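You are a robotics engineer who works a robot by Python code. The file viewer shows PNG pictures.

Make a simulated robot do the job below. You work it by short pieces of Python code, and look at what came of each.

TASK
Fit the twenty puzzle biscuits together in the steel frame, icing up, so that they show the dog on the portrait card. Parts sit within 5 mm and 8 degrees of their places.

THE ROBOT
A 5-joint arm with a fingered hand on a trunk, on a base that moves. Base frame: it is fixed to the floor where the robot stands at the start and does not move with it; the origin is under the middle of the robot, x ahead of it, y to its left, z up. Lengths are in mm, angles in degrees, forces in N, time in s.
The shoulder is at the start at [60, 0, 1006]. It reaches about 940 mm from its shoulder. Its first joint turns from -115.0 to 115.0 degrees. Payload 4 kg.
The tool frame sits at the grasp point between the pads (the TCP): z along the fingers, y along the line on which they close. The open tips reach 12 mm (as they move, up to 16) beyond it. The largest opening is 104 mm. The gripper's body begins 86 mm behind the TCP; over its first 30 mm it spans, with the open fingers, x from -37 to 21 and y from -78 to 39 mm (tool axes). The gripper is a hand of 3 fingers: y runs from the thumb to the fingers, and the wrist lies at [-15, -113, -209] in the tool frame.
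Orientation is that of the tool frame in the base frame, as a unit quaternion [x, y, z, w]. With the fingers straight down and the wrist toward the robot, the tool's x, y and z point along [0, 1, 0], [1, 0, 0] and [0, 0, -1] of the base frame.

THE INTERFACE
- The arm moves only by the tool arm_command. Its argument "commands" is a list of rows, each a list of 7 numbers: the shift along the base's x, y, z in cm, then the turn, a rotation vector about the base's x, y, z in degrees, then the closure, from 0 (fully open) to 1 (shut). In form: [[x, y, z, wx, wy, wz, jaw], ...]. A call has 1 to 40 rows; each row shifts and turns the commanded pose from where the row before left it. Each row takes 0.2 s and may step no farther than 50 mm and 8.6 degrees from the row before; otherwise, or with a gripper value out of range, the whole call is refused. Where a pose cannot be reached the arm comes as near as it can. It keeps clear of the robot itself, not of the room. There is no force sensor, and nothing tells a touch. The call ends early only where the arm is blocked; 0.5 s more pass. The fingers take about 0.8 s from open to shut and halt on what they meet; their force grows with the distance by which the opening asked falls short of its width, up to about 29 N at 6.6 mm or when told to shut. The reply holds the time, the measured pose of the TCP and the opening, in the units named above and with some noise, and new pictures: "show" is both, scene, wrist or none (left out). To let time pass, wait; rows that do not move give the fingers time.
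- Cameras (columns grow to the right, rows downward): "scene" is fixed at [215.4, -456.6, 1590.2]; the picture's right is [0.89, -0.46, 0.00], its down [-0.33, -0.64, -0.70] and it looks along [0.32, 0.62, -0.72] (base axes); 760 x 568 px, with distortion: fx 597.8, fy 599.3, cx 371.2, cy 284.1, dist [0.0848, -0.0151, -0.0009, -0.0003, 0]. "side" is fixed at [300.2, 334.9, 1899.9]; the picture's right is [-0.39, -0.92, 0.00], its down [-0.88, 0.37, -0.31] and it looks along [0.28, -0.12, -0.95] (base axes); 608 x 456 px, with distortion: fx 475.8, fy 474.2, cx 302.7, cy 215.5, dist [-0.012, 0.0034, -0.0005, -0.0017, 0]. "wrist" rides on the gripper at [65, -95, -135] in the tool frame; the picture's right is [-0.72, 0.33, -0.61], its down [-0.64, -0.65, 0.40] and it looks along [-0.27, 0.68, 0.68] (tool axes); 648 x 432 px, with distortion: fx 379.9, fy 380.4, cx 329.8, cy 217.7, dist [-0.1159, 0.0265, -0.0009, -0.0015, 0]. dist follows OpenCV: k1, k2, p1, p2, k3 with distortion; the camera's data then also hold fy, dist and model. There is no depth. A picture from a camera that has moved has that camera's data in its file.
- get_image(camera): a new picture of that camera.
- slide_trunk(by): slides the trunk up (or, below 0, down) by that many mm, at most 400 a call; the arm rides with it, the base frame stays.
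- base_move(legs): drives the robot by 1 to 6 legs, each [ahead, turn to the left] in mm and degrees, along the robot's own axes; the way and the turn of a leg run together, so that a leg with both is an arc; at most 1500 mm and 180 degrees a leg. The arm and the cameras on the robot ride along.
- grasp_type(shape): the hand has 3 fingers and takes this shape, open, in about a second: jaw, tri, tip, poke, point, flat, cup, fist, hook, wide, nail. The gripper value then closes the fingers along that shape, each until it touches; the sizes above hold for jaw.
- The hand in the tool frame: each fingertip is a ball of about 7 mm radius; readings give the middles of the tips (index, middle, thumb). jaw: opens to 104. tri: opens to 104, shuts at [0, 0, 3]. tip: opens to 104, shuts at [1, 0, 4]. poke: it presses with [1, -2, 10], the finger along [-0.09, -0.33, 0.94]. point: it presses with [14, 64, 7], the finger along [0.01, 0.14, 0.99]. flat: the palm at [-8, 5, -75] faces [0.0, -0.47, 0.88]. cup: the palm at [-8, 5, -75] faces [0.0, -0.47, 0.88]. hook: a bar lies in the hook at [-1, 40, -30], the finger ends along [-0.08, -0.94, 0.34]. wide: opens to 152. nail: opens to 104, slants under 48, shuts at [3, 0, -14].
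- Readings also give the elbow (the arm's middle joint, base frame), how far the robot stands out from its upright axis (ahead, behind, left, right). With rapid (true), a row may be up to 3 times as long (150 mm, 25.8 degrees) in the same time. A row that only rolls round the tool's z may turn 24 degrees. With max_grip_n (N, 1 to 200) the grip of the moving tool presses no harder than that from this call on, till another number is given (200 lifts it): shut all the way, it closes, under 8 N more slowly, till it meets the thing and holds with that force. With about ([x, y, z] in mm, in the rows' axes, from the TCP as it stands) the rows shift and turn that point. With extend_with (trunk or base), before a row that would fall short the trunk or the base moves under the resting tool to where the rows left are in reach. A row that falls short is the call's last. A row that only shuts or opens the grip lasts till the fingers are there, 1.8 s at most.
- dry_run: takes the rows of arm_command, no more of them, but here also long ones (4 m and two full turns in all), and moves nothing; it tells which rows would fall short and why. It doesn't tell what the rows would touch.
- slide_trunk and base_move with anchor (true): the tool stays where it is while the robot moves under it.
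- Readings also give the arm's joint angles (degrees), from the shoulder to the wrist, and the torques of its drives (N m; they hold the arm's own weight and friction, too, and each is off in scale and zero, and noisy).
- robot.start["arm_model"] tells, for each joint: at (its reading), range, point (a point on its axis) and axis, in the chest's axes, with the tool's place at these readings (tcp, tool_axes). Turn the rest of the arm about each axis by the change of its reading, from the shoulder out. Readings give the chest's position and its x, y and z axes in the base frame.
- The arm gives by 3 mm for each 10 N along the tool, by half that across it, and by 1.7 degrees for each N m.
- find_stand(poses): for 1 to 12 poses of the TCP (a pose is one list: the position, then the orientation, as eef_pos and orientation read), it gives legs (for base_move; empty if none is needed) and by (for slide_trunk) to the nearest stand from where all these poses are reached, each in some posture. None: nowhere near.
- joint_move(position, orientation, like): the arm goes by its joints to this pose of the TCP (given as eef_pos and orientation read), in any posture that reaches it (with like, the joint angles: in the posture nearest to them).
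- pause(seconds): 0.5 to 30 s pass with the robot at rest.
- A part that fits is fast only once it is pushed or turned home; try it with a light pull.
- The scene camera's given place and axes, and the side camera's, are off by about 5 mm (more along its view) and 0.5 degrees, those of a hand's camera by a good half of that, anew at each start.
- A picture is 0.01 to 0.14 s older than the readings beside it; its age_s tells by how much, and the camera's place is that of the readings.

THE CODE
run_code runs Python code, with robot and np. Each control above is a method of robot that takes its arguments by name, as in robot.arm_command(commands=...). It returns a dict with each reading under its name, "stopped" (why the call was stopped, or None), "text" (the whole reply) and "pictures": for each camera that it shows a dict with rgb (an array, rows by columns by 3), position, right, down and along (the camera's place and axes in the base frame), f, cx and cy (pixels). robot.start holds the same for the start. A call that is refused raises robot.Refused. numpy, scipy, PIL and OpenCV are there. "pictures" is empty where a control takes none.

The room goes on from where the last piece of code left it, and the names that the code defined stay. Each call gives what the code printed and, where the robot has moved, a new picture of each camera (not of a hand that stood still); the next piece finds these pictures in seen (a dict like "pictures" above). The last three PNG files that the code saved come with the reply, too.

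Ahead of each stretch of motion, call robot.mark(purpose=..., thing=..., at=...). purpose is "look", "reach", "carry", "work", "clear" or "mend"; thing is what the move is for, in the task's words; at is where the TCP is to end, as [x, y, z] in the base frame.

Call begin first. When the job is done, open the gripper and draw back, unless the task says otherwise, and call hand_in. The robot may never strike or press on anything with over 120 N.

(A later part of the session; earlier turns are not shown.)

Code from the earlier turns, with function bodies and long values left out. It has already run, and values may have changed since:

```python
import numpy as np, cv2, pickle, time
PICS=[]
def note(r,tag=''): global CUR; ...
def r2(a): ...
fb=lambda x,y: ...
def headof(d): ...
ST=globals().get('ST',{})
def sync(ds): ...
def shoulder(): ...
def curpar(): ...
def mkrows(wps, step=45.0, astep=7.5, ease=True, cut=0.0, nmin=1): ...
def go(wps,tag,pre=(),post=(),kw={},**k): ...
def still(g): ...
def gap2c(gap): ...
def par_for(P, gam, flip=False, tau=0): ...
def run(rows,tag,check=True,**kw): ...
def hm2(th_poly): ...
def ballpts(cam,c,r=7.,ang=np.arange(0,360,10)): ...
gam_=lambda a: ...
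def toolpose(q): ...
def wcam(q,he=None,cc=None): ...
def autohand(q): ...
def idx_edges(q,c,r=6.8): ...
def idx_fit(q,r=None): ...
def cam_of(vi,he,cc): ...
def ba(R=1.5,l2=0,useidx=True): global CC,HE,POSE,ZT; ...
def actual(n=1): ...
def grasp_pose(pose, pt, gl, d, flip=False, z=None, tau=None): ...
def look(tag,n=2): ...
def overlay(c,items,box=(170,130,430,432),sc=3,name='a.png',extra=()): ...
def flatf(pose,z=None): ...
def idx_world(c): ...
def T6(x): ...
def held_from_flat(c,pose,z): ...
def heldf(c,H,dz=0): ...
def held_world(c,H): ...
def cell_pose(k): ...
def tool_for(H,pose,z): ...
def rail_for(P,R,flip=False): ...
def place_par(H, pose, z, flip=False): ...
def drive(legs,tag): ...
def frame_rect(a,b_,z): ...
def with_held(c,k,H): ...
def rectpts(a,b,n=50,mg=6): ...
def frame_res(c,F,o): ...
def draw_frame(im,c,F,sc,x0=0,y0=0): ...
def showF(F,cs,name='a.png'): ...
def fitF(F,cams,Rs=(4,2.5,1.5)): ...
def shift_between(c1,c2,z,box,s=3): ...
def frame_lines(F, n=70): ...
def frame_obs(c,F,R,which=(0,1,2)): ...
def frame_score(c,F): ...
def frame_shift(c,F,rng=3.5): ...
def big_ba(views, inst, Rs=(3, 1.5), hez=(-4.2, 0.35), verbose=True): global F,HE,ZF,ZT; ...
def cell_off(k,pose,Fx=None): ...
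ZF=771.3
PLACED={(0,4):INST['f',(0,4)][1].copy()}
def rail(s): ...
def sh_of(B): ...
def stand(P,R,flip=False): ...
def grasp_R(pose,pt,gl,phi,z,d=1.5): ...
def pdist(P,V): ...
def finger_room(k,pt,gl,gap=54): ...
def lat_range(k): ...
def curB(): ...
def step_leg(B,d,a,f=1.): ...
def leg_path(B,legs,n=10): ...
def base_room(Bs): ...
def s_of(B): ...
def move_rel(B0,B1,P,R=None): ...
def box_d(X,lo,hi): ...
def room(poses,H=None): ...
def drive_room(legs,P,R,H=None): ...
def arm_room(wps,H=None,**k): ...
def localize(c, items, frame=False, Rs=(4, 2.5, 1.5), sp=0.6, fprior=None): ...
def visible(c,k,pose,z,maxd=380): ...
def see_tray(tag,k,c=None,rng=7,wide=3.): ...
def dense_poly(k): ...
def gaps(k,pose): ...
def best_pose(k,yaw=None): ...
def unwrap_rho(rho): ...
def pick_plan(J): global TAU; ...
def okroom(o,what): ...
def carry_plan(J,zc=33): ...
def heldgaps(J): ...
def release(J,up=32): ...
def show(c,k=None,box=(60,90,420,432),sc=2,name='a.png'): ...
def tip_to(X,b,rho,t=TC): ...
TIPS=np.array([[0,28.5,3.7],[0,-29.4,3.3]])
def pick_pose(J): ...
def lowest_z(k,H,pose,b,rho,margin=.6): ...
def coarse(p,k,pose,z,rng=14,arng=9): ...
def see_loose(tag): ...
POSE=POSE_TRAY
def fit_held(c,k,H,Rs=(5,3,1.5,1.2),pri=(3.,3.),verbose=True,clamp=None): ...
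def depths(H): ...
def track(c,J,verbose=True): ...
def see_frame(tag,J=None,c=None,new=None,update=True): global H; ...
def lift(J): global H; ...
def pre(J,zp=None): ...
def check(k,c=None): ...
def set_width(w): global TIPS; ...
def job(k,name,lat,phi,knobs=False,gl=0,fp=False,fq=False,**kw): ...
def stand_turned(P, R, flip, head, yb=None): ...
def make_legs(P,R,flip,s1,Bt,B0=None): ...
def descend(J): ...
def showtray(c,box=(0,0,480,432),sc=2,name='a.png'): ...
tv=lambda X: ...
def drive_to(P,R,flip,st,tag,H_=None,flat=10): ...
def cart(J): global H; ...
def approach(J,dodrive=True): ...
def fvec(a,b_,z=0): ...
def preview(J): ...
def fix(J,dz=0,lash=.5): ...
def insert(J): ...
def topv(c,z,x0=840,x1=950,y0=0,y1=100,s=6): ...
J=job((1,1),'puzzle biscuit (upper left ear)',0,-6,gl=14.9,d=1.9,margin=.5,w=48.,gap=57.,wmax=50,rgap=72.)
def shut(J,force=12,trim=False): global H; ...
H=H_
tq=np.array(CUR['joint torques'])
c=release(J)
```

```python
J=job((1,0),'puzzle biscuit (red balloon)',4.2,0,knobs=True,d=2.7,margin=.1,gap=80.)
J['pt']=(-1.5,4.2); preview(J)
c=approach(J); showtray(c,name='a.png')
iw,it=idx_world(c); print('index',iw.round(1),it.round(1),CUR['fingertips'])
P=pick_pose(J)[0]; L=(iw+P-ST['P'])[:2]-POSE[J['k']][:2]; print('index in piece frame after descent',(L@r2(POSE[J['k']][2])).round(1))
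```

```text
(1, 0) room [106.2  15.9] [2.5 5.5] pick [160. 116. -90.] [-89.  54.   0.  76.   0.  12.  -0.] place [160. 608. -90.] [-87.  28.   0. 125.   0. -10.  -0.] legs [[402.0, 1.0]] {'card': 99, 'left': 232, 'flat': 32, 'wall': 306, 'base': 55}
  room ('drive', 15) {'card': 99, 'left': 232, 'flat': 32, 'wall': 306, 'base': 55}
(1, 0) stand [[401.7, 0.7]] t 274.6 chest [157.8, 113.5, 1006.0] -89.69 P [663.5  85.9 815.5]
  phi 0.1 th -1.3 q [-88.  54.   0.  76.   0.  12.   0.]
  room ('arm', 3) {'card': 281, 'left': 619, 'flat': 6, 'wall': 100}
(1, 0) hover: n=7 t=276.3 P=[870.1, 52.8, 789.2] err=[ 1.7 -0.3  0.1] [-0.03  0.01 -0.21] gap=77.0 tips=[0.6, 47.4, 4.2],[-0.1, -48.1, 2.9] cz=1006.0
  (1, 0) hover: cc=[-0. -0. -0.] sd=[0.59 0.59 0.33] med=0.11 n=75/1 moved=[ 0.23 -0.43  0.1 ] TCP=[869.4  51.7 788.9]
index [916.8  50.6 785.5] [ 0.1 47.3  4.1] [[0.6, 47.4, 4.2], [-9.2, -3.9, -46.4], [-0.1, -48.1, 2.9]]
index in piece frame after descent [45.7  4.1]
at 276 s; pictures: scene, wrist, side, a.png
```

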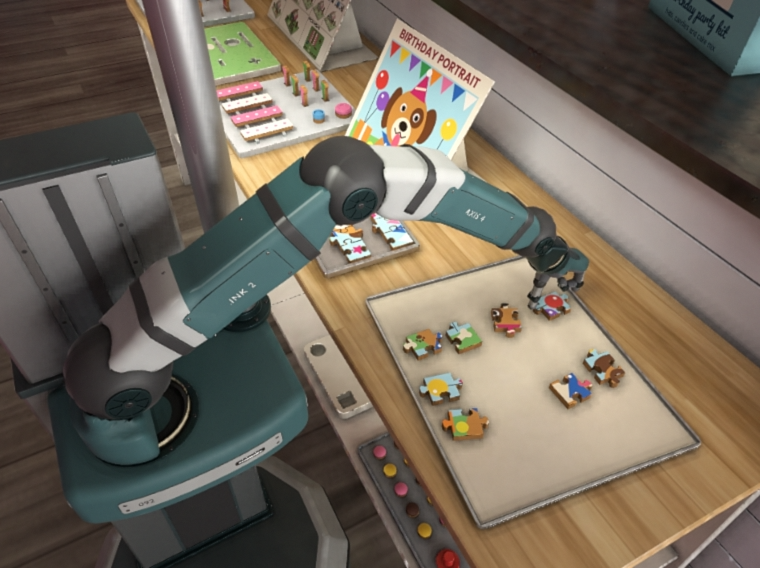

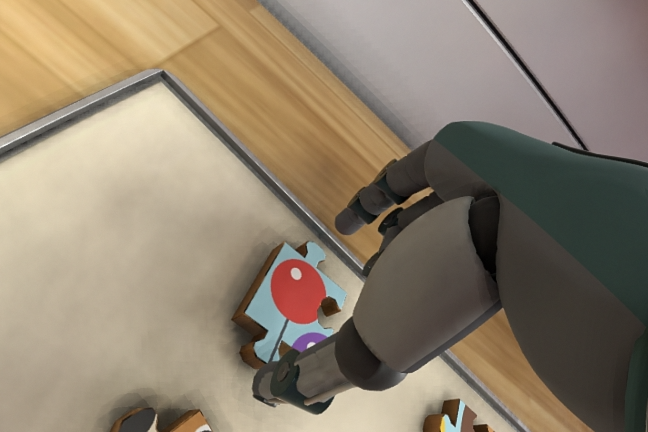

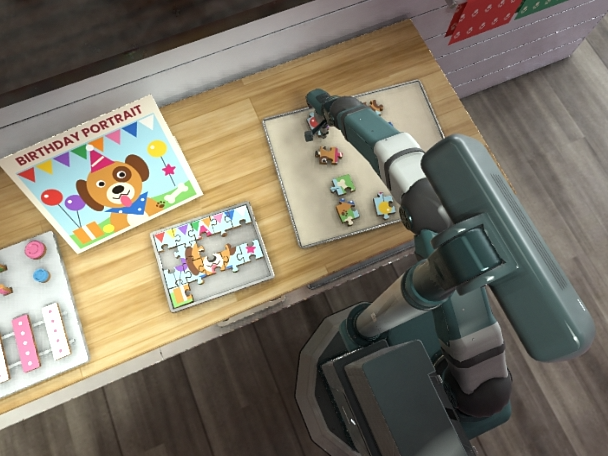

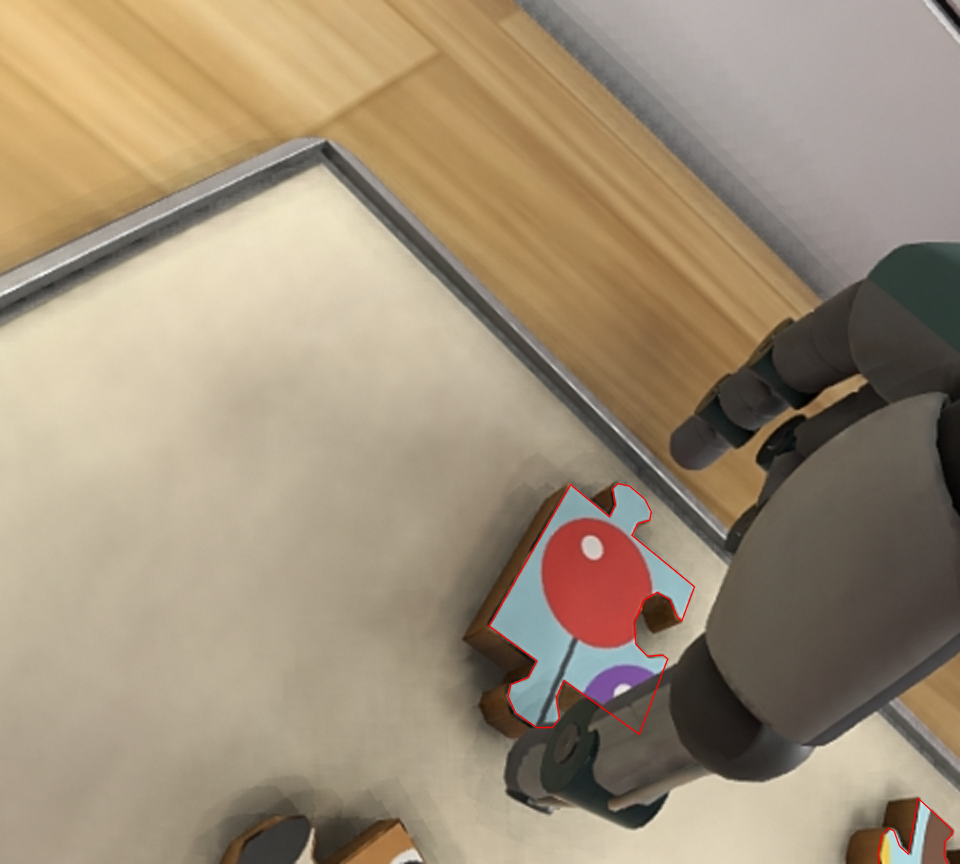

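```python
J['pt']=(-2.4,4.2)
c=descend(J); left=pick_pose(J)[0]-ST['P']; J['pt']=(0.,4.2)
c=shut(J,trim=abs(left[2])>.7); overlay(c,[(J['k'],heldf(c,H))],box=(160,180,440,432),sc=3,name='b.png')
print([ (H[0].T@(np.array(t)-H[1])).round(1) for t in TIPS])
```

```text
(1, 0) down: n=4 t=277.5 P=[867.3, 53.5, 766.7] err=[-0.4  0.8 -1.4] [ 0.23 -0.16 -0.14] gap=77.0 tips=[0.6, 47.4, 4.2],[-0.1, -48.1, 2.9] cz=1006.0
  (1, 0) down: cc=[-0.1  0.  -0.2] sd=[0.56 0.56 0.35] med=0.07 n=50/1 moved=[-0.54 -0.02 -0.05] TCP=[866.6  53.7 767.5]
  left [ 0.54 -1.05  0.52] dtq [-0.18 -0.26 -0.07 -0.29 -0.05 -0.02  0.05]
(1, 0) shut: n=2 t=278.8 P=[867.4, 53.4, 767.1] err=[ 0.8 -0.3 -0.4] [ 0.23 -0.16 -0.14] gap=67.3 tips=[0.0, 38.9, 4.1],[0.6, -42.9, 2.7] cz=1006.0
  (1, 0) shut: cc=[-0.1  0.  -0. ] sd=[0.58 0.57 0.35] med=0.11 n=48/1 moved=[-3.27 -0.02  0.35] TCP=[866.6  53.7 768. ]
  held shift [-0.01  0.03 -0.    0.1  -0.07  0.02 -0.02] med 0.09 98 depths [2.53, 3.33]
  pinch middle in tool [-1.  -0.2  0.6]
[array([40.1,  4.9, -2.5]), array([-42.9,   5.6,  -3.3])]
at 279 s; pictures: scene, wrist, side, b.png
```

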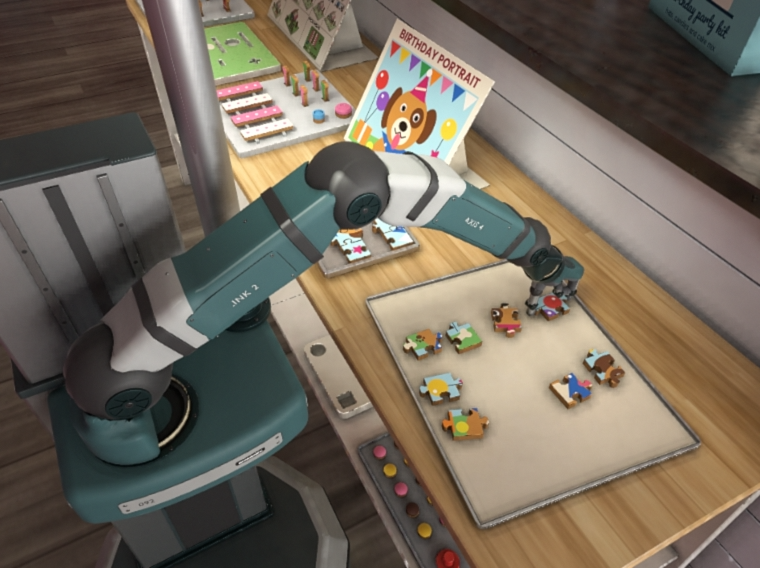

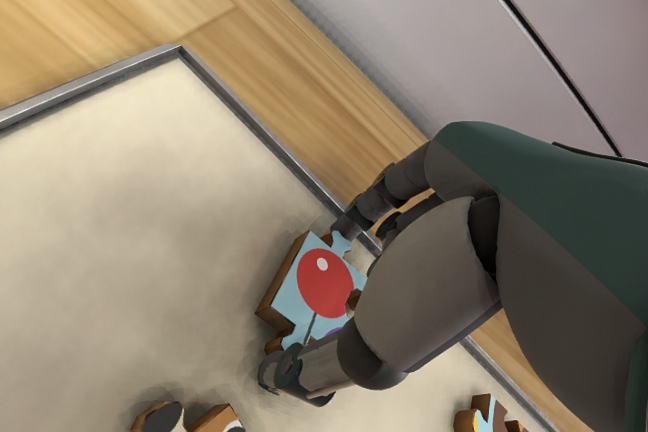

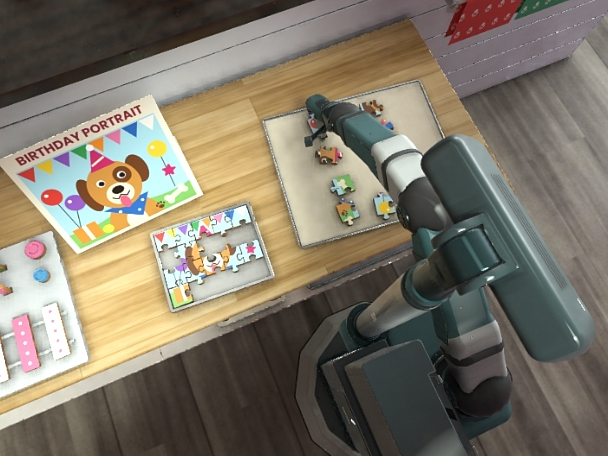

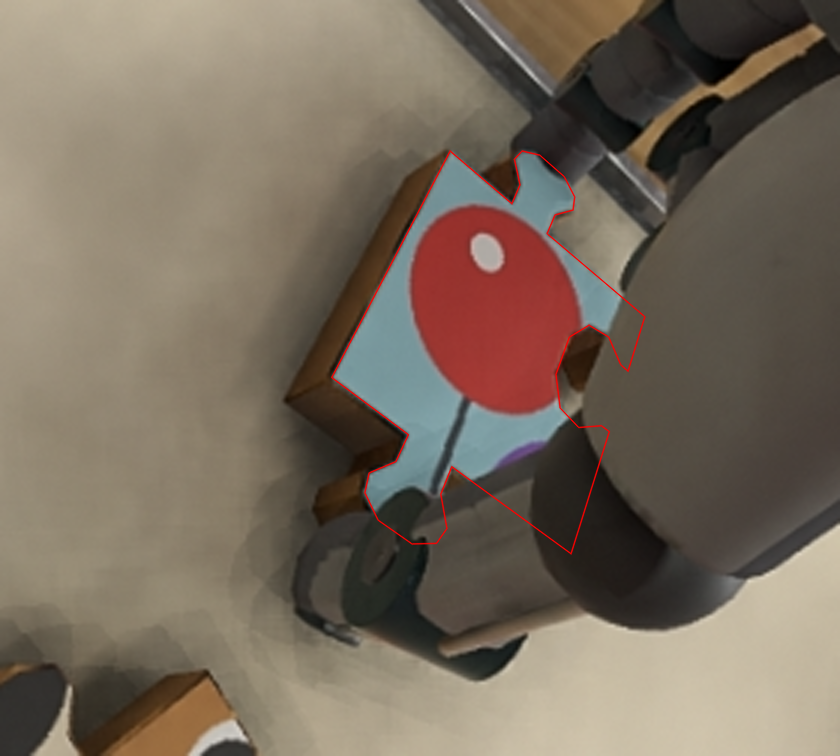

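```python
c=lift(J); c=cart(J); c=pre(J,zp=16.5); heldgaps(J); show(c,J['k'],box=(100,100,460,432),sc=3)
```

```text
carry f 1 legs [[-498.2, -0.6]] to [157.9 611.7 -90.3] {'card': 281, 'left': 639, 'flat': 2, 'wall': 103} {'card': 87, 'left': 175, 'flat': 20, 'wall': 300, 'base': 56}
(1, 0) lift: n=7 t=280.7 P=[668.3, 42.6, 805.0] err=[ 0.1  0.5 -0. ] [ 0.31 -0.02 -0.41] gap=66.8 tips=[0.0, 38.9, 4.1],[0.6, -42.9, 2.7] cz=1006.0
  held shift [-0.   -0.23  0.15  0.5   0.13  0.21 -0.01] med 0.08 98 depths [2.63, 3.64]
  room ('drive', 10) {'card': 87, 'left': 168, 'flat': 20, 'wall': 301, 'base': 56}
(1, 0) over [[-506.4, -0.6]] t 283.9 chest [158.5, 625.7, 1006.1] -90.33 P [667.2 548.4 805.7]
  held shift [ 0.03  0.48  0.78  0.85  0.23 -0.63 -0.06] med 0.08 98 depths [3.22, 4.35]
  aim [-0.05  0.    0.01] zp 16.5 yaw/tilt left [-0.03  0.02 -0.77] q [-85.  28.   0. 124.   0. -10.  -2.]
  room ('arm', -3) {'card': 80, 'left': 164, 'flat': 3, 'wall': 301}
(1, 0) pre: n=4 t=285.1 P=[667.5, 534.5, 787.7] err=[0.3 0.2 0.1] [ 0.06 -0.1  -0.01] gap=66.0 tips=[-0.3, 40.7, 3.9],[-0.2, -41.9, 3.7] cz=1006.1
  held shift [ 0.03  0.26  0.74  0.79  0.43 -0.35 -0.05] med 0.09 99 depths [3.03, 4.46]
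  (1, 0) pre: cc=[-0.5 -0.4  0. ] sd=[0.18 0.11 0.19] med=0.10 nf=76 np=5  held off=[-0.25 -0.07  0.22] z=16.1 tilt=[ 0.2 -0.7]
  gaps {(0, 0): 1.1, (2, 0): 1.5, (1, 1): 1.0, 'left': 1.5}
at 285 s; pictures: scene, wrist, side, a.png
```

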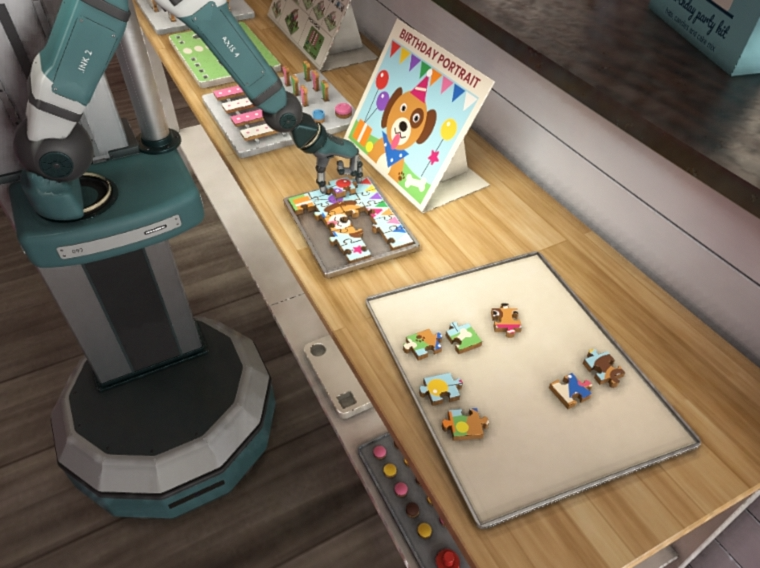

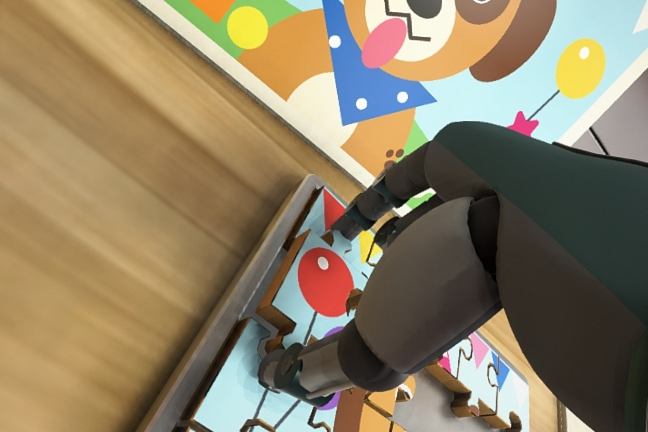

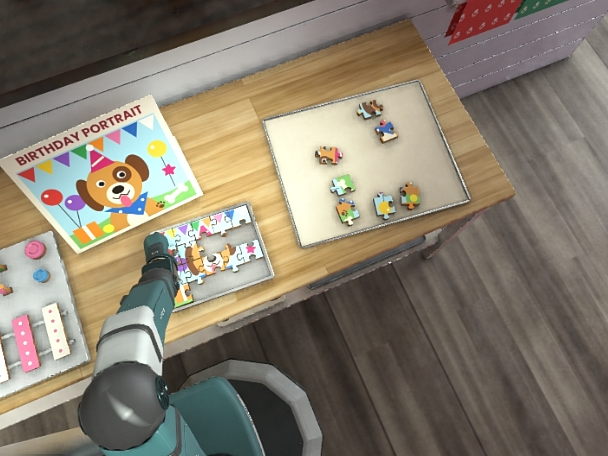

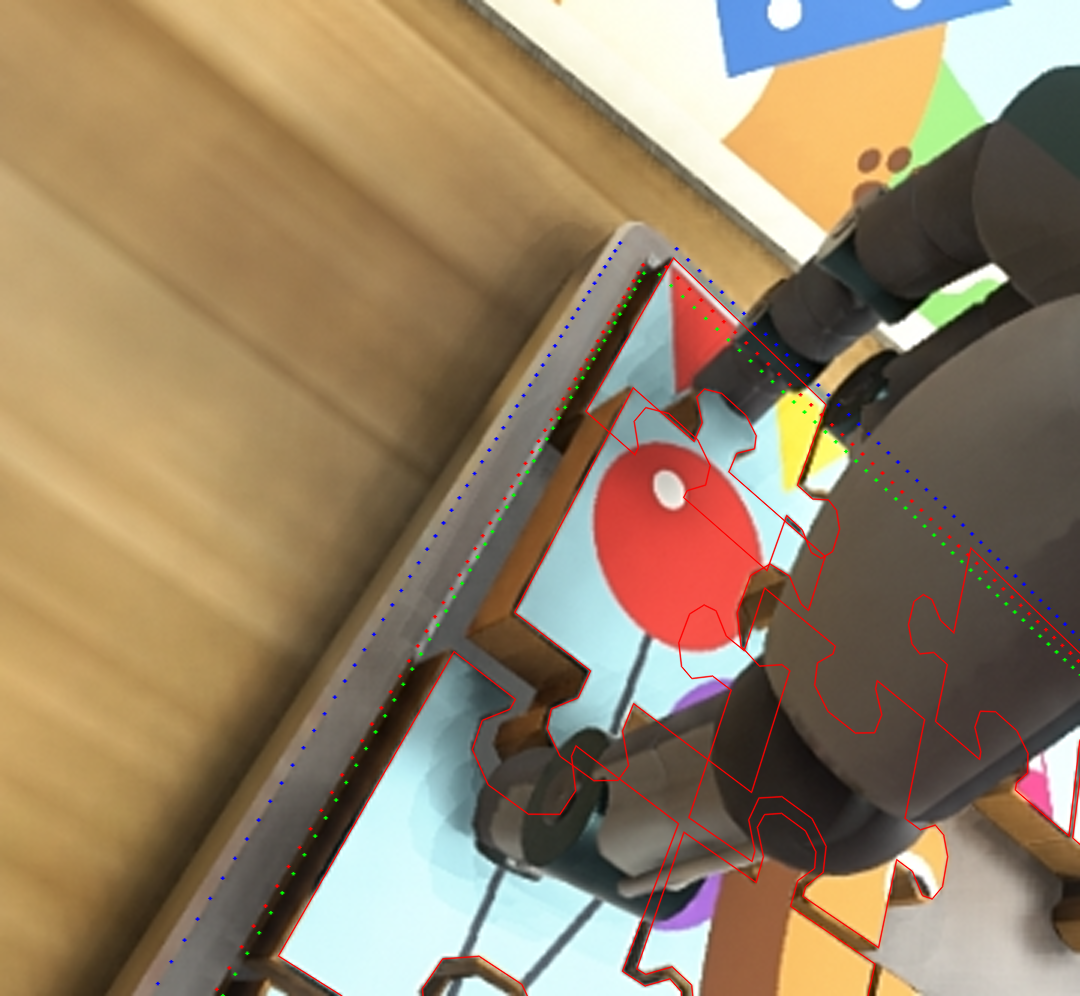

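```python
for tag in('(1, 0) shut','(1, 0) lift','(1, 0) over','(1, 0) pre'):
    q=[q for q in PICS if q['tag']==tag][-1];q=dict(q);q['mask']=autohand(q) if tag!='x' else 0;cq=wcam(q)
    print(tag,q['read']['fingertips'][0],q['read']['fingertips'][2],idx_fit(cq,1)[0].round(2))
    for cl,pr in((.12,1.),(.5,.5),(2.,2.)): fit_held(cq,J['k'],J['H0'],Rs=(4,2.5,1.5,1.2),pri=(pr,1.5),clamp=cl)
```

```text
(1, 0) shut [0.0, 38.9, 4.1] [0.6, -42.9, 2.7] [343.17 231.06]
  held shift [-0.    0.01 -0.01  0.09 -0.02  0.01 -0.02] med 0.09 98 depths [2.55, 3.32]
  held shift [-0.03  0.02  0.02  0.1  -0.    0.01 -0.02] med 0.09 98 depths [2.56, 3.36]
  held shift [-0.15  0.09  0.18  0.12  0.06 -0.03 -0.03] med 0.09 98 depths [2.68, 3.57]
(1, 0) lift [0.0, 38.9, 4.1] [0.6, -42.9, 2.7] [342.37 231.49]
  held shift [-0.   -0.23  0.15  0.5   0.13  0.21 -0.01] med 0.08 98 depths [2.63, 3.64]
  held shift [ 0.01 -0.21  0.13  0.57  0.1   0.24 -0.02] med 0.07 98 depths [2.64, 3.59]
  held shift [-0.11 -0.17  0.29  0.49  0.2   0.17 -0.01] med 0.06 98 depths [2.72, 3.83]
(1, 0) over [-0.3, 40.7, 3.9] [1.0, -42.3, 2.6] [343.62 230.54]
  held shift [ 0.03  0.48  0.78  0.85  0.23 -0.63 -0.06] med 0.08 98 depths [3.22, 4.35]
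  held shift [ 0.48  0.23  0.22  0.65 -0.   -0.51 -0.03] med 0.07 98 depths [2.81, 3.62]
  held shift [ 0.63  0.17  0.08  0.56 -0.08 -0.46 -0.04] med 0.07 99 depths [2.71, 3.4]
(1, 0) pre [-0.3, 40.7, 3.9] [-0.2, -41.9, 3.7] [343.67 230.61]
  held shift [ 0.03  0.26  0.74  0.79  0.43 -0.35 -0.05] med 0.09 99 depths [3.03, 4.46]
  held shift [ 0.43  0.05  0.26  0.63  0.19 -0.23 -0.04] med 0.09 99 depths [2.71, 3.79]
  held shift [ 0.61 -0.03  0.08  0.46  0.08 -0.16 -0.04] med 0.08 98 depths [2.6, 3.52]
at 285 s; pictures: none, as the robot has not moved
```

```python
src='''
def track(c,J,verbose=True):
    if not 35<c['read']['finger_gap']<J.get('wmax',48): raise RuntimeError('biscuit lost')
    return fit_held(c,J['k'],J['H0'],Rs=(4,2.5,1.5,1.2),pri=(.8,1.5),clamp=.7,verbose=verbose)
'''
open('lib28.py','w').write(src);exec(src)
c=see_frame('(1, 0) pre2',J); heldgaps(J)
J['lead']=(0,-.2);J['margin']=0.
Cw,e,g=insert(J); show(J['c'],J['k'],box=(200,160,420,432),sc=4)
```

```text
held shift [ 0.44  0.05  0.27  0.57  0.17 -0.21 -0.04] med 0.08 98 depths [2.73, 3.78]
  (1, 0) pre2: cc=[-0.5 -0.4  0. ] sd=[0.18 0.11 0.19] med=0.09 nf=75 np=5  held off=[ 0.17 -0.29  0.37] z=15.6 tilt=[-0.1 -0.9]
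  gaps {(0, 0): 1.5, (2, 0): 1.6, (1, 1): 0.6, 'left': 1.6}
  insert by [-0.24  0.08 -1.96] to top 13.7
(1, 0) in: n=1 t=285.8 P=[666.1, 533.9, 785.6] err=[-0.7 -0.7  0.3] [ 0.06 -0.1  -0.06] gap=66.0 tips=[-0.3, 40.7, 3.9],[-0.2, -41.9, 3.7] cz=1006.1
  held shift [ 0.43  0.06  0.29  0.58  0.15 -0.22 -0.04] med 0.09 99 depths [2.77, 3.79]
  (1, 0) in: cc=[ 0.4 -0.  -0.8] sd=[0.19 0.1  0.2 ] med=0.10 nf=76 np=4  held off=[-0.21 -0.55  0.33] z=13.7 tilt=[-0.1 -0.9]
  dtq [-0.11  0.26 -0.26  0.58 -0.01 -0.05 -0.01]
  gaps {(0, 0): 1.2, (2, 0): 1.7, (1, 1): 0.6, 'left': 1.9}
at 286 s; pictures: scene, wrist, side, a.png
```

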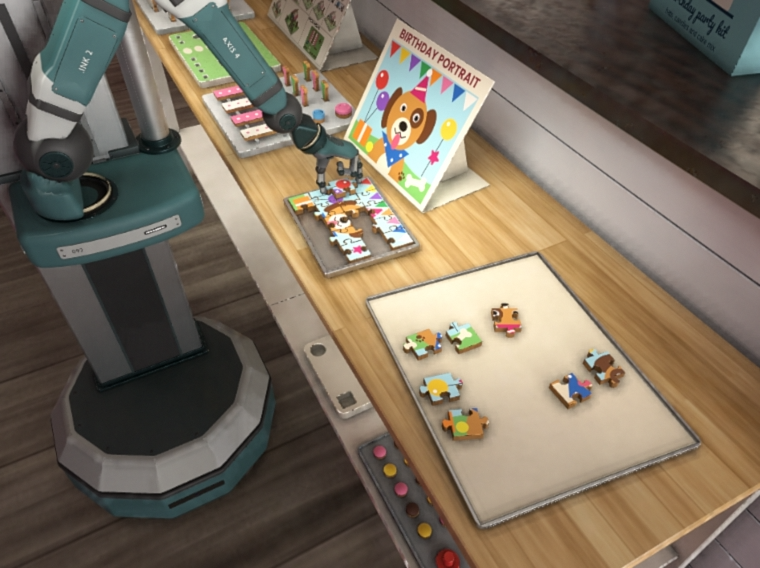

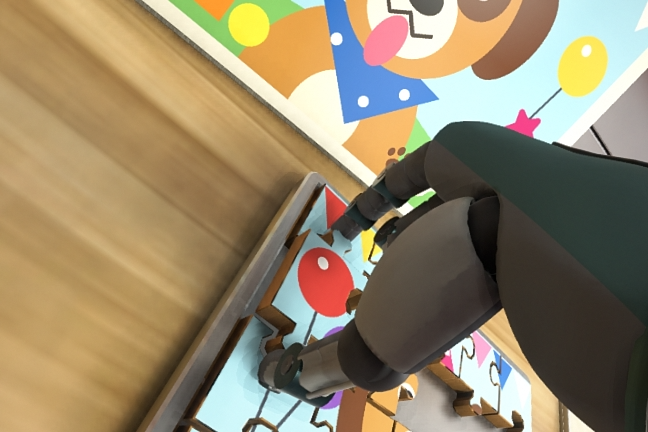

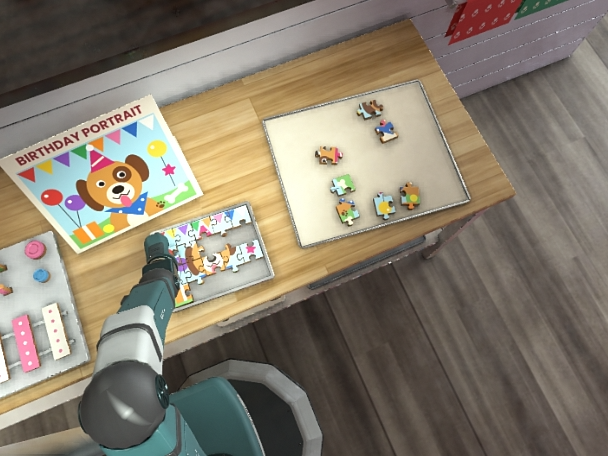

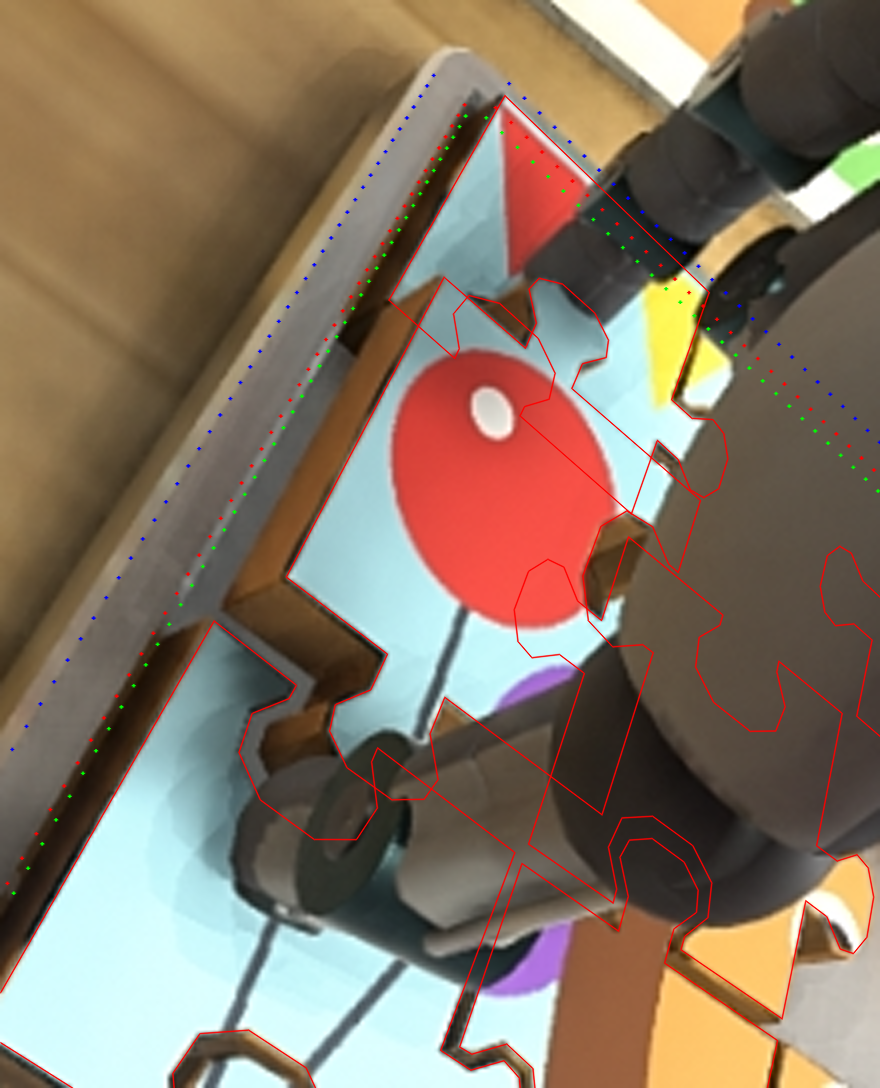

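```python
J['lead']=(0,.1)
tq=np.array(CUR['joint torques']); Cw,e,g=fix(J,dz=-1.0); print((np.array(CUR['joint torques'])-tq).round(2))
if min(g.values())>.75 and Cw[2]-ZF<14:
    c=release(J); show(c,None,box=(100,100,500,432),sc=3)
    print({k:cell_off(k,PLACED[k]).round(1).tolist() for k in sorted(PLACED)})
else: show(J['c'],J['k'],box=(200,160,420,432),sc=4)
```

```text
(1, 0) fix: n=1 t=286.4 P=[667.3, 535.1, 783.9] err=[ 0.5  0.2 -0.4] [ 0.07 -0.1  -0.1 ] gap=66.0 tips=[-0.3, 40.7, 3.9],[-0.2, -41.9, 3.7] cz=1006.1
  held shift [ 0.43  0.07  0.29  0.62  0.15 -0.22 -0.04] med 0.08 99 depths [2.77, 3.8]
  (1, 0) fix: cc=[-0.4 -0.4 -0. ] sd=[0.18 0.1  0.19] med=0.11 nf=78 np=5  held off=[ 0.07 -0.22  0.35] z=13.0 tilt=[-0.1 -0.8]
  gaps {(0, 0): 1.3, (2, 0): 1.6, (1, 1): 0.7, 'left': 1.6}
[-0.17 -0.05  0.    0.   -0.03  0.31  0.03]
at 286 s; pictures: scene, wrist, side, a.png
```

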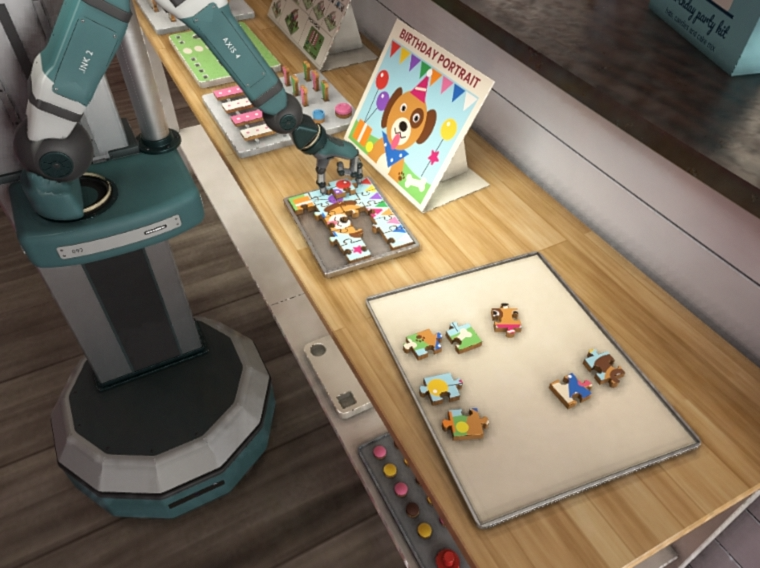

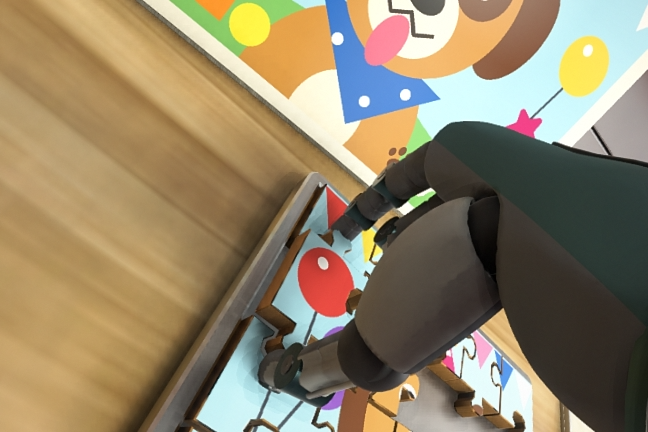

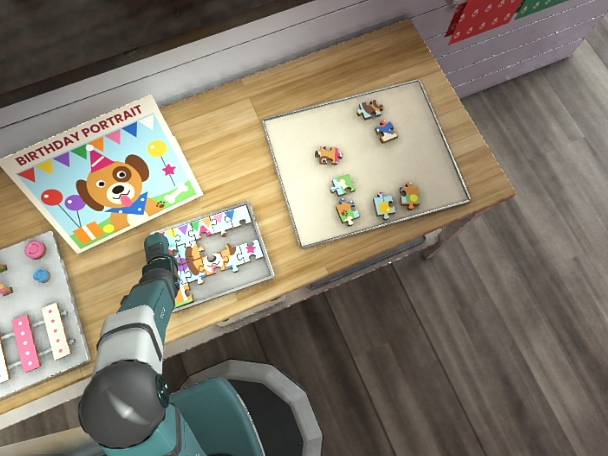

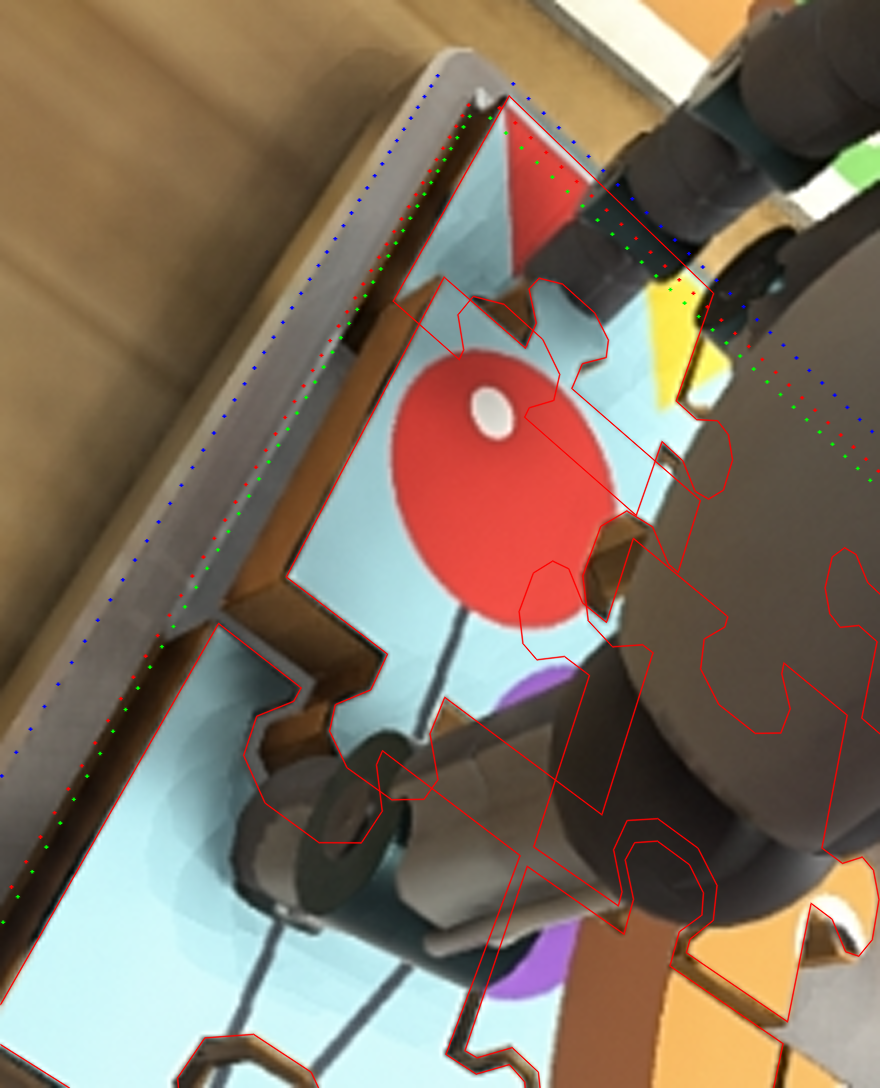

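```python
J['rgap']=94.
c=release(J); show(c,None,box=(100,100,500,432),sc=3)
print({k:cell_off(k,PLACED[k]).round(1).tolist() for k in sorted(PLACED)})
```

```text
(1, 0) up: n=4 t=288.4 P=[666.5, 534.8, 817.3] err=[-0.5  0.2  0.7] [ 0.15 -0.02 -0.07] gap=93.0 tips=[-0.6, 54.1, 4.6],[-0.1, -55.5, 3.9] cz=1006.1
  (1, 0) seated: cc=[ 0.4 -0.4 -0.9] sd=[0.15 0.08 0.18] med=0.09 nf=152 np=7 
  SEATED (1, 0) off [-0.34  0.05  0.45] dz 0.3 tilt [ 0.2 -0. ] med 0.09 gaps {(0, 0): 0.9, (2, 0): 1.5, (1, 1): 1.3, 'left': 1.2}
{(0, 0): [0.7, -0.1, -0.2], (0, 1): [-0.1, 0.4, 0.0], (0, 2): [-0.2, 0.0, -0.0], (0, 3): [-0.5, 0.4, -0.9], (0, 4): [-1.7, 0.3, -0.4], (1, 0): [-0.3, 0.1, 0.5], (1, 1): [-0.2, 0.4, 1.2], (2, 0): [-0.5, -0.4, -0.7], (2, 1): [-0.9, -0.5, 1.0], (2, 2): [0.1, -0.1, 0.4], (2, 3): [-0.3, 0.1, 0.1], (2, 4): [-0.3, -0.1, -0.4], (3, 0): [-0.5, -1.3, 1.5]}
at 288 s; pictures: scene, wrist, side, a.png
```

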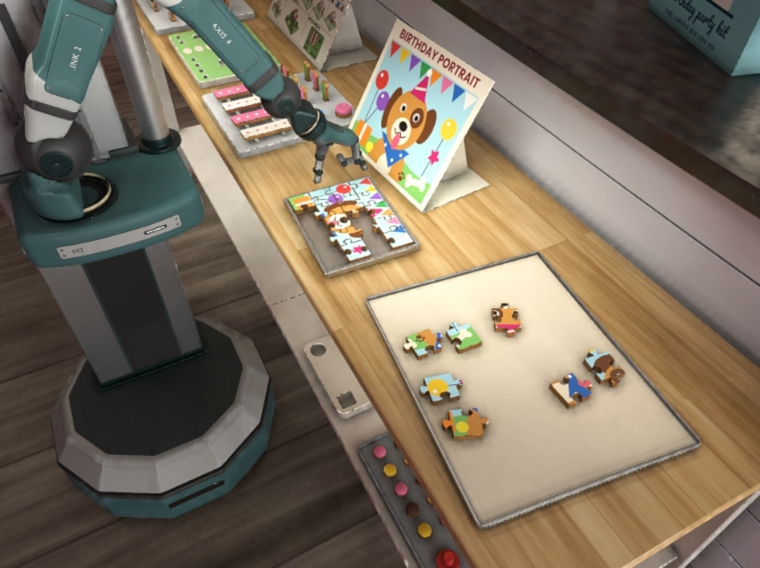

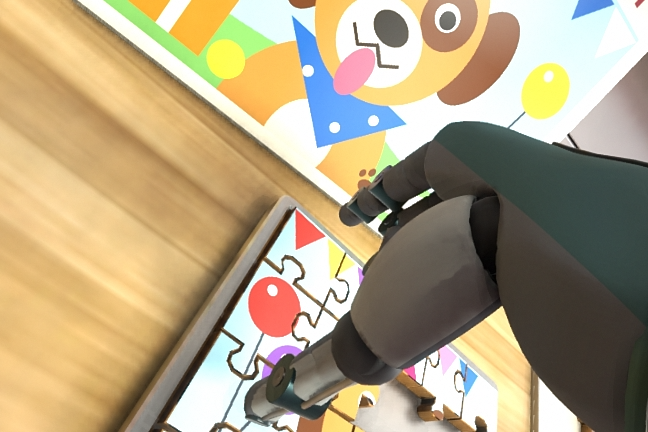

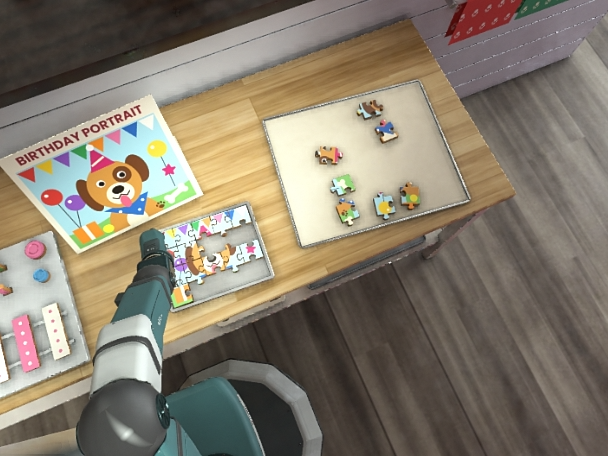

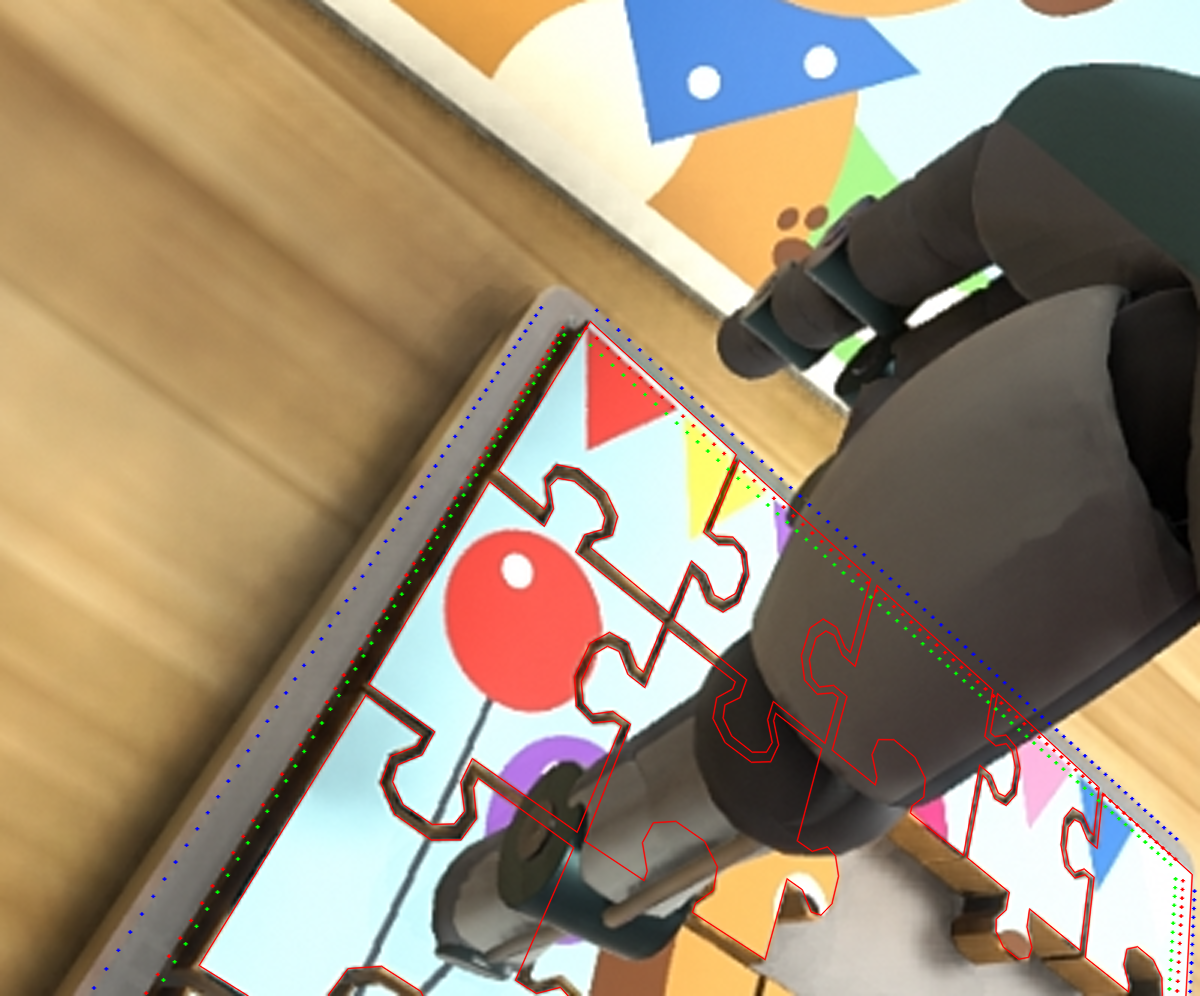

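```python
def place_room(J):
    out=[]
    for z in(12,33,45):
        P,R=grasp_R(cell_pose(J['k']),J['pt'],J['gl'],J['phi'],ZF+z);out.append(room([(P,R)])['card'])
    return out
for k,lat,kn,gl,fp,fq,phis in(((1,3),-6.8,False,180,False,True,(-15,-10,-8,8,10,15,20)),((1,4),-2.2,True,0,True,False,(-15,-10,-8,8,10,15,20)),((1,2),2.,True,180,False,True,(-18,-15,-10,-8,8,10,15,20))):
    for phi in phis:
        J=job(k,'x',lat,phi,knobs=kn,gl=gl,fp=fp,fq=fq)
        try: print(phi,'card',place_room(J),end=' ');preview(J)
        except Exception as e_: print('fail',repr(e_))
```

```text
-15 card [100, 109, 114] (1, 3) room [74.1 16.7] [4.5 4.5] pick [160. 293. -90.] [-65.  64.   0.  57.   0.  19. -24.] place [160. 638. -90.] [-68.  66.   0.  50.   0. 104. 156.] legs [[332.0, 1.0]] {'card': 93, 'left': 177, 'flat': 33, 'wall': 301, 'base': 56}
-10 card [100, 109, 114] (1, 3) room [74.1 16.7] [4.5 4.5] pick [160. 204. -90.] [-71.  58.   0.  68.   0.  15. -16.] place [160. 587. -90.] [-74.  61.   0.  60.   0.  98. 164.] legs [[421.0, 1.0]] {'card': 93, 'left': 177, 'flat': 33, 'wall': 301, 'base': 56}
-8 card [98, 108, 114] (1, 3) room [74.1 16.7] [4.5 4.5] pick [160. 168. -90.] [-73.  56.   0.  71.   0.  14. -13.] place [160. 566. -90.] [-76.  59.   0.  63.   0.  97. 167.] legs [[457.0, 1.0]] {'card': 93, 'left': 177, 'flat': 33, 'wall': 301, 'base': 56}
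8 card [83, 93, 99] (1, 3) room [74.1 16.7] [4.5 4.5] pick [ 160. -103.  -90.] [-94.  52.   0.  81.   0.   9.  13.] place [160. 402. -90.] [ -97.   58.    0.   66.    0.   95. -167.] legs [[729.0, 1.0]] {'card': 93, 'left': 177, 'flat': 33, 'wall': 300, 'base': 56}
10 card [81, 91, 97] (1, 3) room [74.1 16.7] [4.5 4.5] pick [ 160. -135.  -90.] [-96.  52.   0.  80.   0.   8.  16.] place [160. 382. -88.] [ -97.   58.    0.   66.    0.   95. -164.] legs [[761.0, 1.0]] {'card': 93, 'left': 177, 'flat': 33, 'wall': 300, 'base': 56}
15 card [76, 87, 93] (1, 3) room [74.1 16.7] [4.5 4.5] pick [ 160. -212.  -85.] [-97.  53.   0.  80.   0.   7.  24.] place [160. 334. -82.] [ -97.   60.    0.   62.    0.   98. -156.] legs [[838.0, 1.0], [0.0, 5.0]] {'card': 93, 'left': 177, 'flat': 33, 'wall': 294, 'base': 54}
20 card [71, 81, 87] (1, 3) room [74.1 16.7] [4.5 4.5] pick [ 160. -285.  -79.] [-97.  55.   0.  77.   0.   5.  31.] place [160. 289. -76.] [ -97.   64.    0.   56.    0.  102. -149.] legs [[911.0, 1.0], [0.0, 10.0]] {'card': 93, 'left': 177, 'flat': 33, 'wall': 292, 'base': 54}
-15 card [114, 124, 130] (1, 4) room [56.6 47.3] [4.5 4.5] pick [160. 310. -90.] [-59.  60.   0.  65.   0.  96. 156.] place [160. 596. -90.] [-68.  30.   0. 120.   0. -11. -24.] legs [[315.0, 1.0]] {'card': 93, 'left': 177, 'flat': 33, 'wall': 301, 'base': 56}
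-10 card [116, 126, 131] (1, 4) room [56.6 47.3] [4.5 4.5] pick [160. 258. -90.] [-64.  55.   0.  75.   0.  90. 164.] place [160. 534. -90.] [-74.  28.   0. 123.   0. -11. -16.] legs [[366.0, 1.0]] {'card': 93, 'left': 177, 'flat': 33, 'wall': 301, 'base': 56}
-8 card [117, 126, 132] (1, 4) room [56.6 47.3] [4.5 4.5] pick [160. 238. -90.] [-67.  53.   0.  78.   0.  88. 167.] place [160. 509. -90.] [-76.  28.   0. 124.   0. -11. -13.] legs [[386.0, 1.0]] {'card': 93, 'left': 177, 'flat': 33, 'wall': 301, 'base': 56}
8 card [122, 128, 132] (1, 4) room [56.6 47.3] [4.5 4.5] pick [160.  91. -90.] [ -87.   49.    0.   87.    0.   83. -167.] place [160. 312. -90.] [-97.  27.   0. 126.   0. -12.  13.] legs [[534.0, 1.0]] {'card': 93, 'left': 177, 'flat': 33, 'wall': 300, 'base': 56}
10 card [122, 128, 132] (1, 4) room [56.6 47.3] [4.5 4.5] pick [160.  74. -90.] [ -90.   49.    0.   87.    0.   83. -164.] place [160. 289. -88.] [-97.  28.   0. 127.   0. -13.  16.] legs [[551.0, 1.0]] {'card': 93, 'left': 177, 'flat': 33, 'wall': 300, 'base': 56}
15 card [122, 128, 132] (1, 4) room [56.6 47.3] [4.5 4.5] pick [160.  34. -90.] [ -96.   51.    0.   85.    0.   85. -156.] place [160. 232. -82.] [-97.  29.   0. 126.   0. -15.  24.] legs [[591.0, 1.0]] {'card': 93, 'left': 177, 'flat': 33, 'wall': 300, 'base': 56}
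20 card [122, 128, 132] (1, 4) room [56.6 47.3] [4.5 4.5] pick [160.  -3. -86.] [ -97.   52.    0.   83.    0.   87. -149.] place [160. 178. -76.] [-97.  30.   0. 125.   0. -17.  31.] legs [[628.0, 1.0], [0.0, 4.0]] {'card': 93, 'left': 177, 'flat': 33, 'wall': 295, 'base': 55}
-18 card [88, 99, 105] (1, 2) room [87.1 47.4] [4.5 4.5] pick [ 165. -393.  -56.] [-97.  62.   0.  61.   0.  16. -28.] place [160. 727. -90.] [-65.  72.   0.  38.   0. 111. 152.] legs [[959.0, 1.0], [60.0, 10.0], [0.0, 24.0]] {'card': 93, 'left': 177, 'flat': 33, 'wall': 287, 'base': 54}
-15 card [87, 97, 103] (1, 2) room [87.1 47.4] [4.5 4.5] pick [ 178. -445.  -52.] [-97.  68.   0.  49.   0.  23. -24.] place [160. 696. -90.] [-68.  67.   0.  48.   0. 105. 156.] legs [[974.0, -1.0], [103.0, 39.0]] {'card': 93, 'left': 177, 'flat': 33, 'wall': 301, 'base': 54}
-10 card [86, 96, 102] (1, 2) room [87.1 47.4] [4.5 4.5] pick [ 220. -528.  -46.] [-97.  80.   0.  24.   0.  37. -16.] place [160. 644. -90.] [-74.  61.   0.  59.   0.  99. 164.] legs [[972.0, -0.0], [199.0, 44.0]] {'card': 93, 'left': 177, 'flat': 33, 'wall': 297, 'base': 54}
-8 card [85, 95, 101] fail TypeError("'NoneType' object is not subscriptable")
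8 card [75, 86, 92] (1, 2) room [87.1 47.4] [4.5 4.5] pick [ 521. -675.    0.] [-73.  62.   0.  61.   0.  19.  13.] place [160. 458. -90.] [ -97.   58.    0.   65.    0.   95. -167.] legs [[942.0, 1.0], [565.0, 90.0]] {'card': 93, 'left': 177, 'flat': 33, 'wall': 281, 'base': 46}
10 card [74, 84, 90] (1, 2) room [87.1 47.4] [4.5 4.5] pick [ 557. -675.    0.] [-76.  60.   0.  65.   0.  16.  16.] place [160. 438. -88.] [ -97.   59.    0.   64.    0.   96. -164.] legs [[959.0, 0.0], [536.0, 90.0], [61.0, 0.0]] {'card': 93, 'left': 177, 'flat': 33, 'wall': 287, 'base': 54}
15 card [69, 79, 85] (1, 2) room [87.1 47.4] [4.5 4.5] pick [ 639. -675.    0.] [-82.  57.   0.  72.   0.  11.  24.] place [160. 390. -82.] [ -97.   61.    0.   61.    0.   98. -156.] legs [[959.0, 0.0], [536.0, 90.0], [143.0, 0.0]] {'card': 93, 'left': 177, 'flat': 33, 'wall': 248, 'base': 54}
20 card [63, 74, 80] (1, 2) room [87.1 47.4] [4.5 4.5] pick [ 711. -675.    0.] [-87.  56.   0.  76.   0.   6.  31.] place [160. 344. -76.] [ -97.   65.    0.   54.    0.  103. -149.] legs [[959.0, 0.0], [536.0, 90.0], [216.0, 0.0]] {'card': 93, 'left': 177, 'flat': 33, 'wall': 175, 'base': 54}
at 288 s; pictures: none, as the robot has not moved
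```

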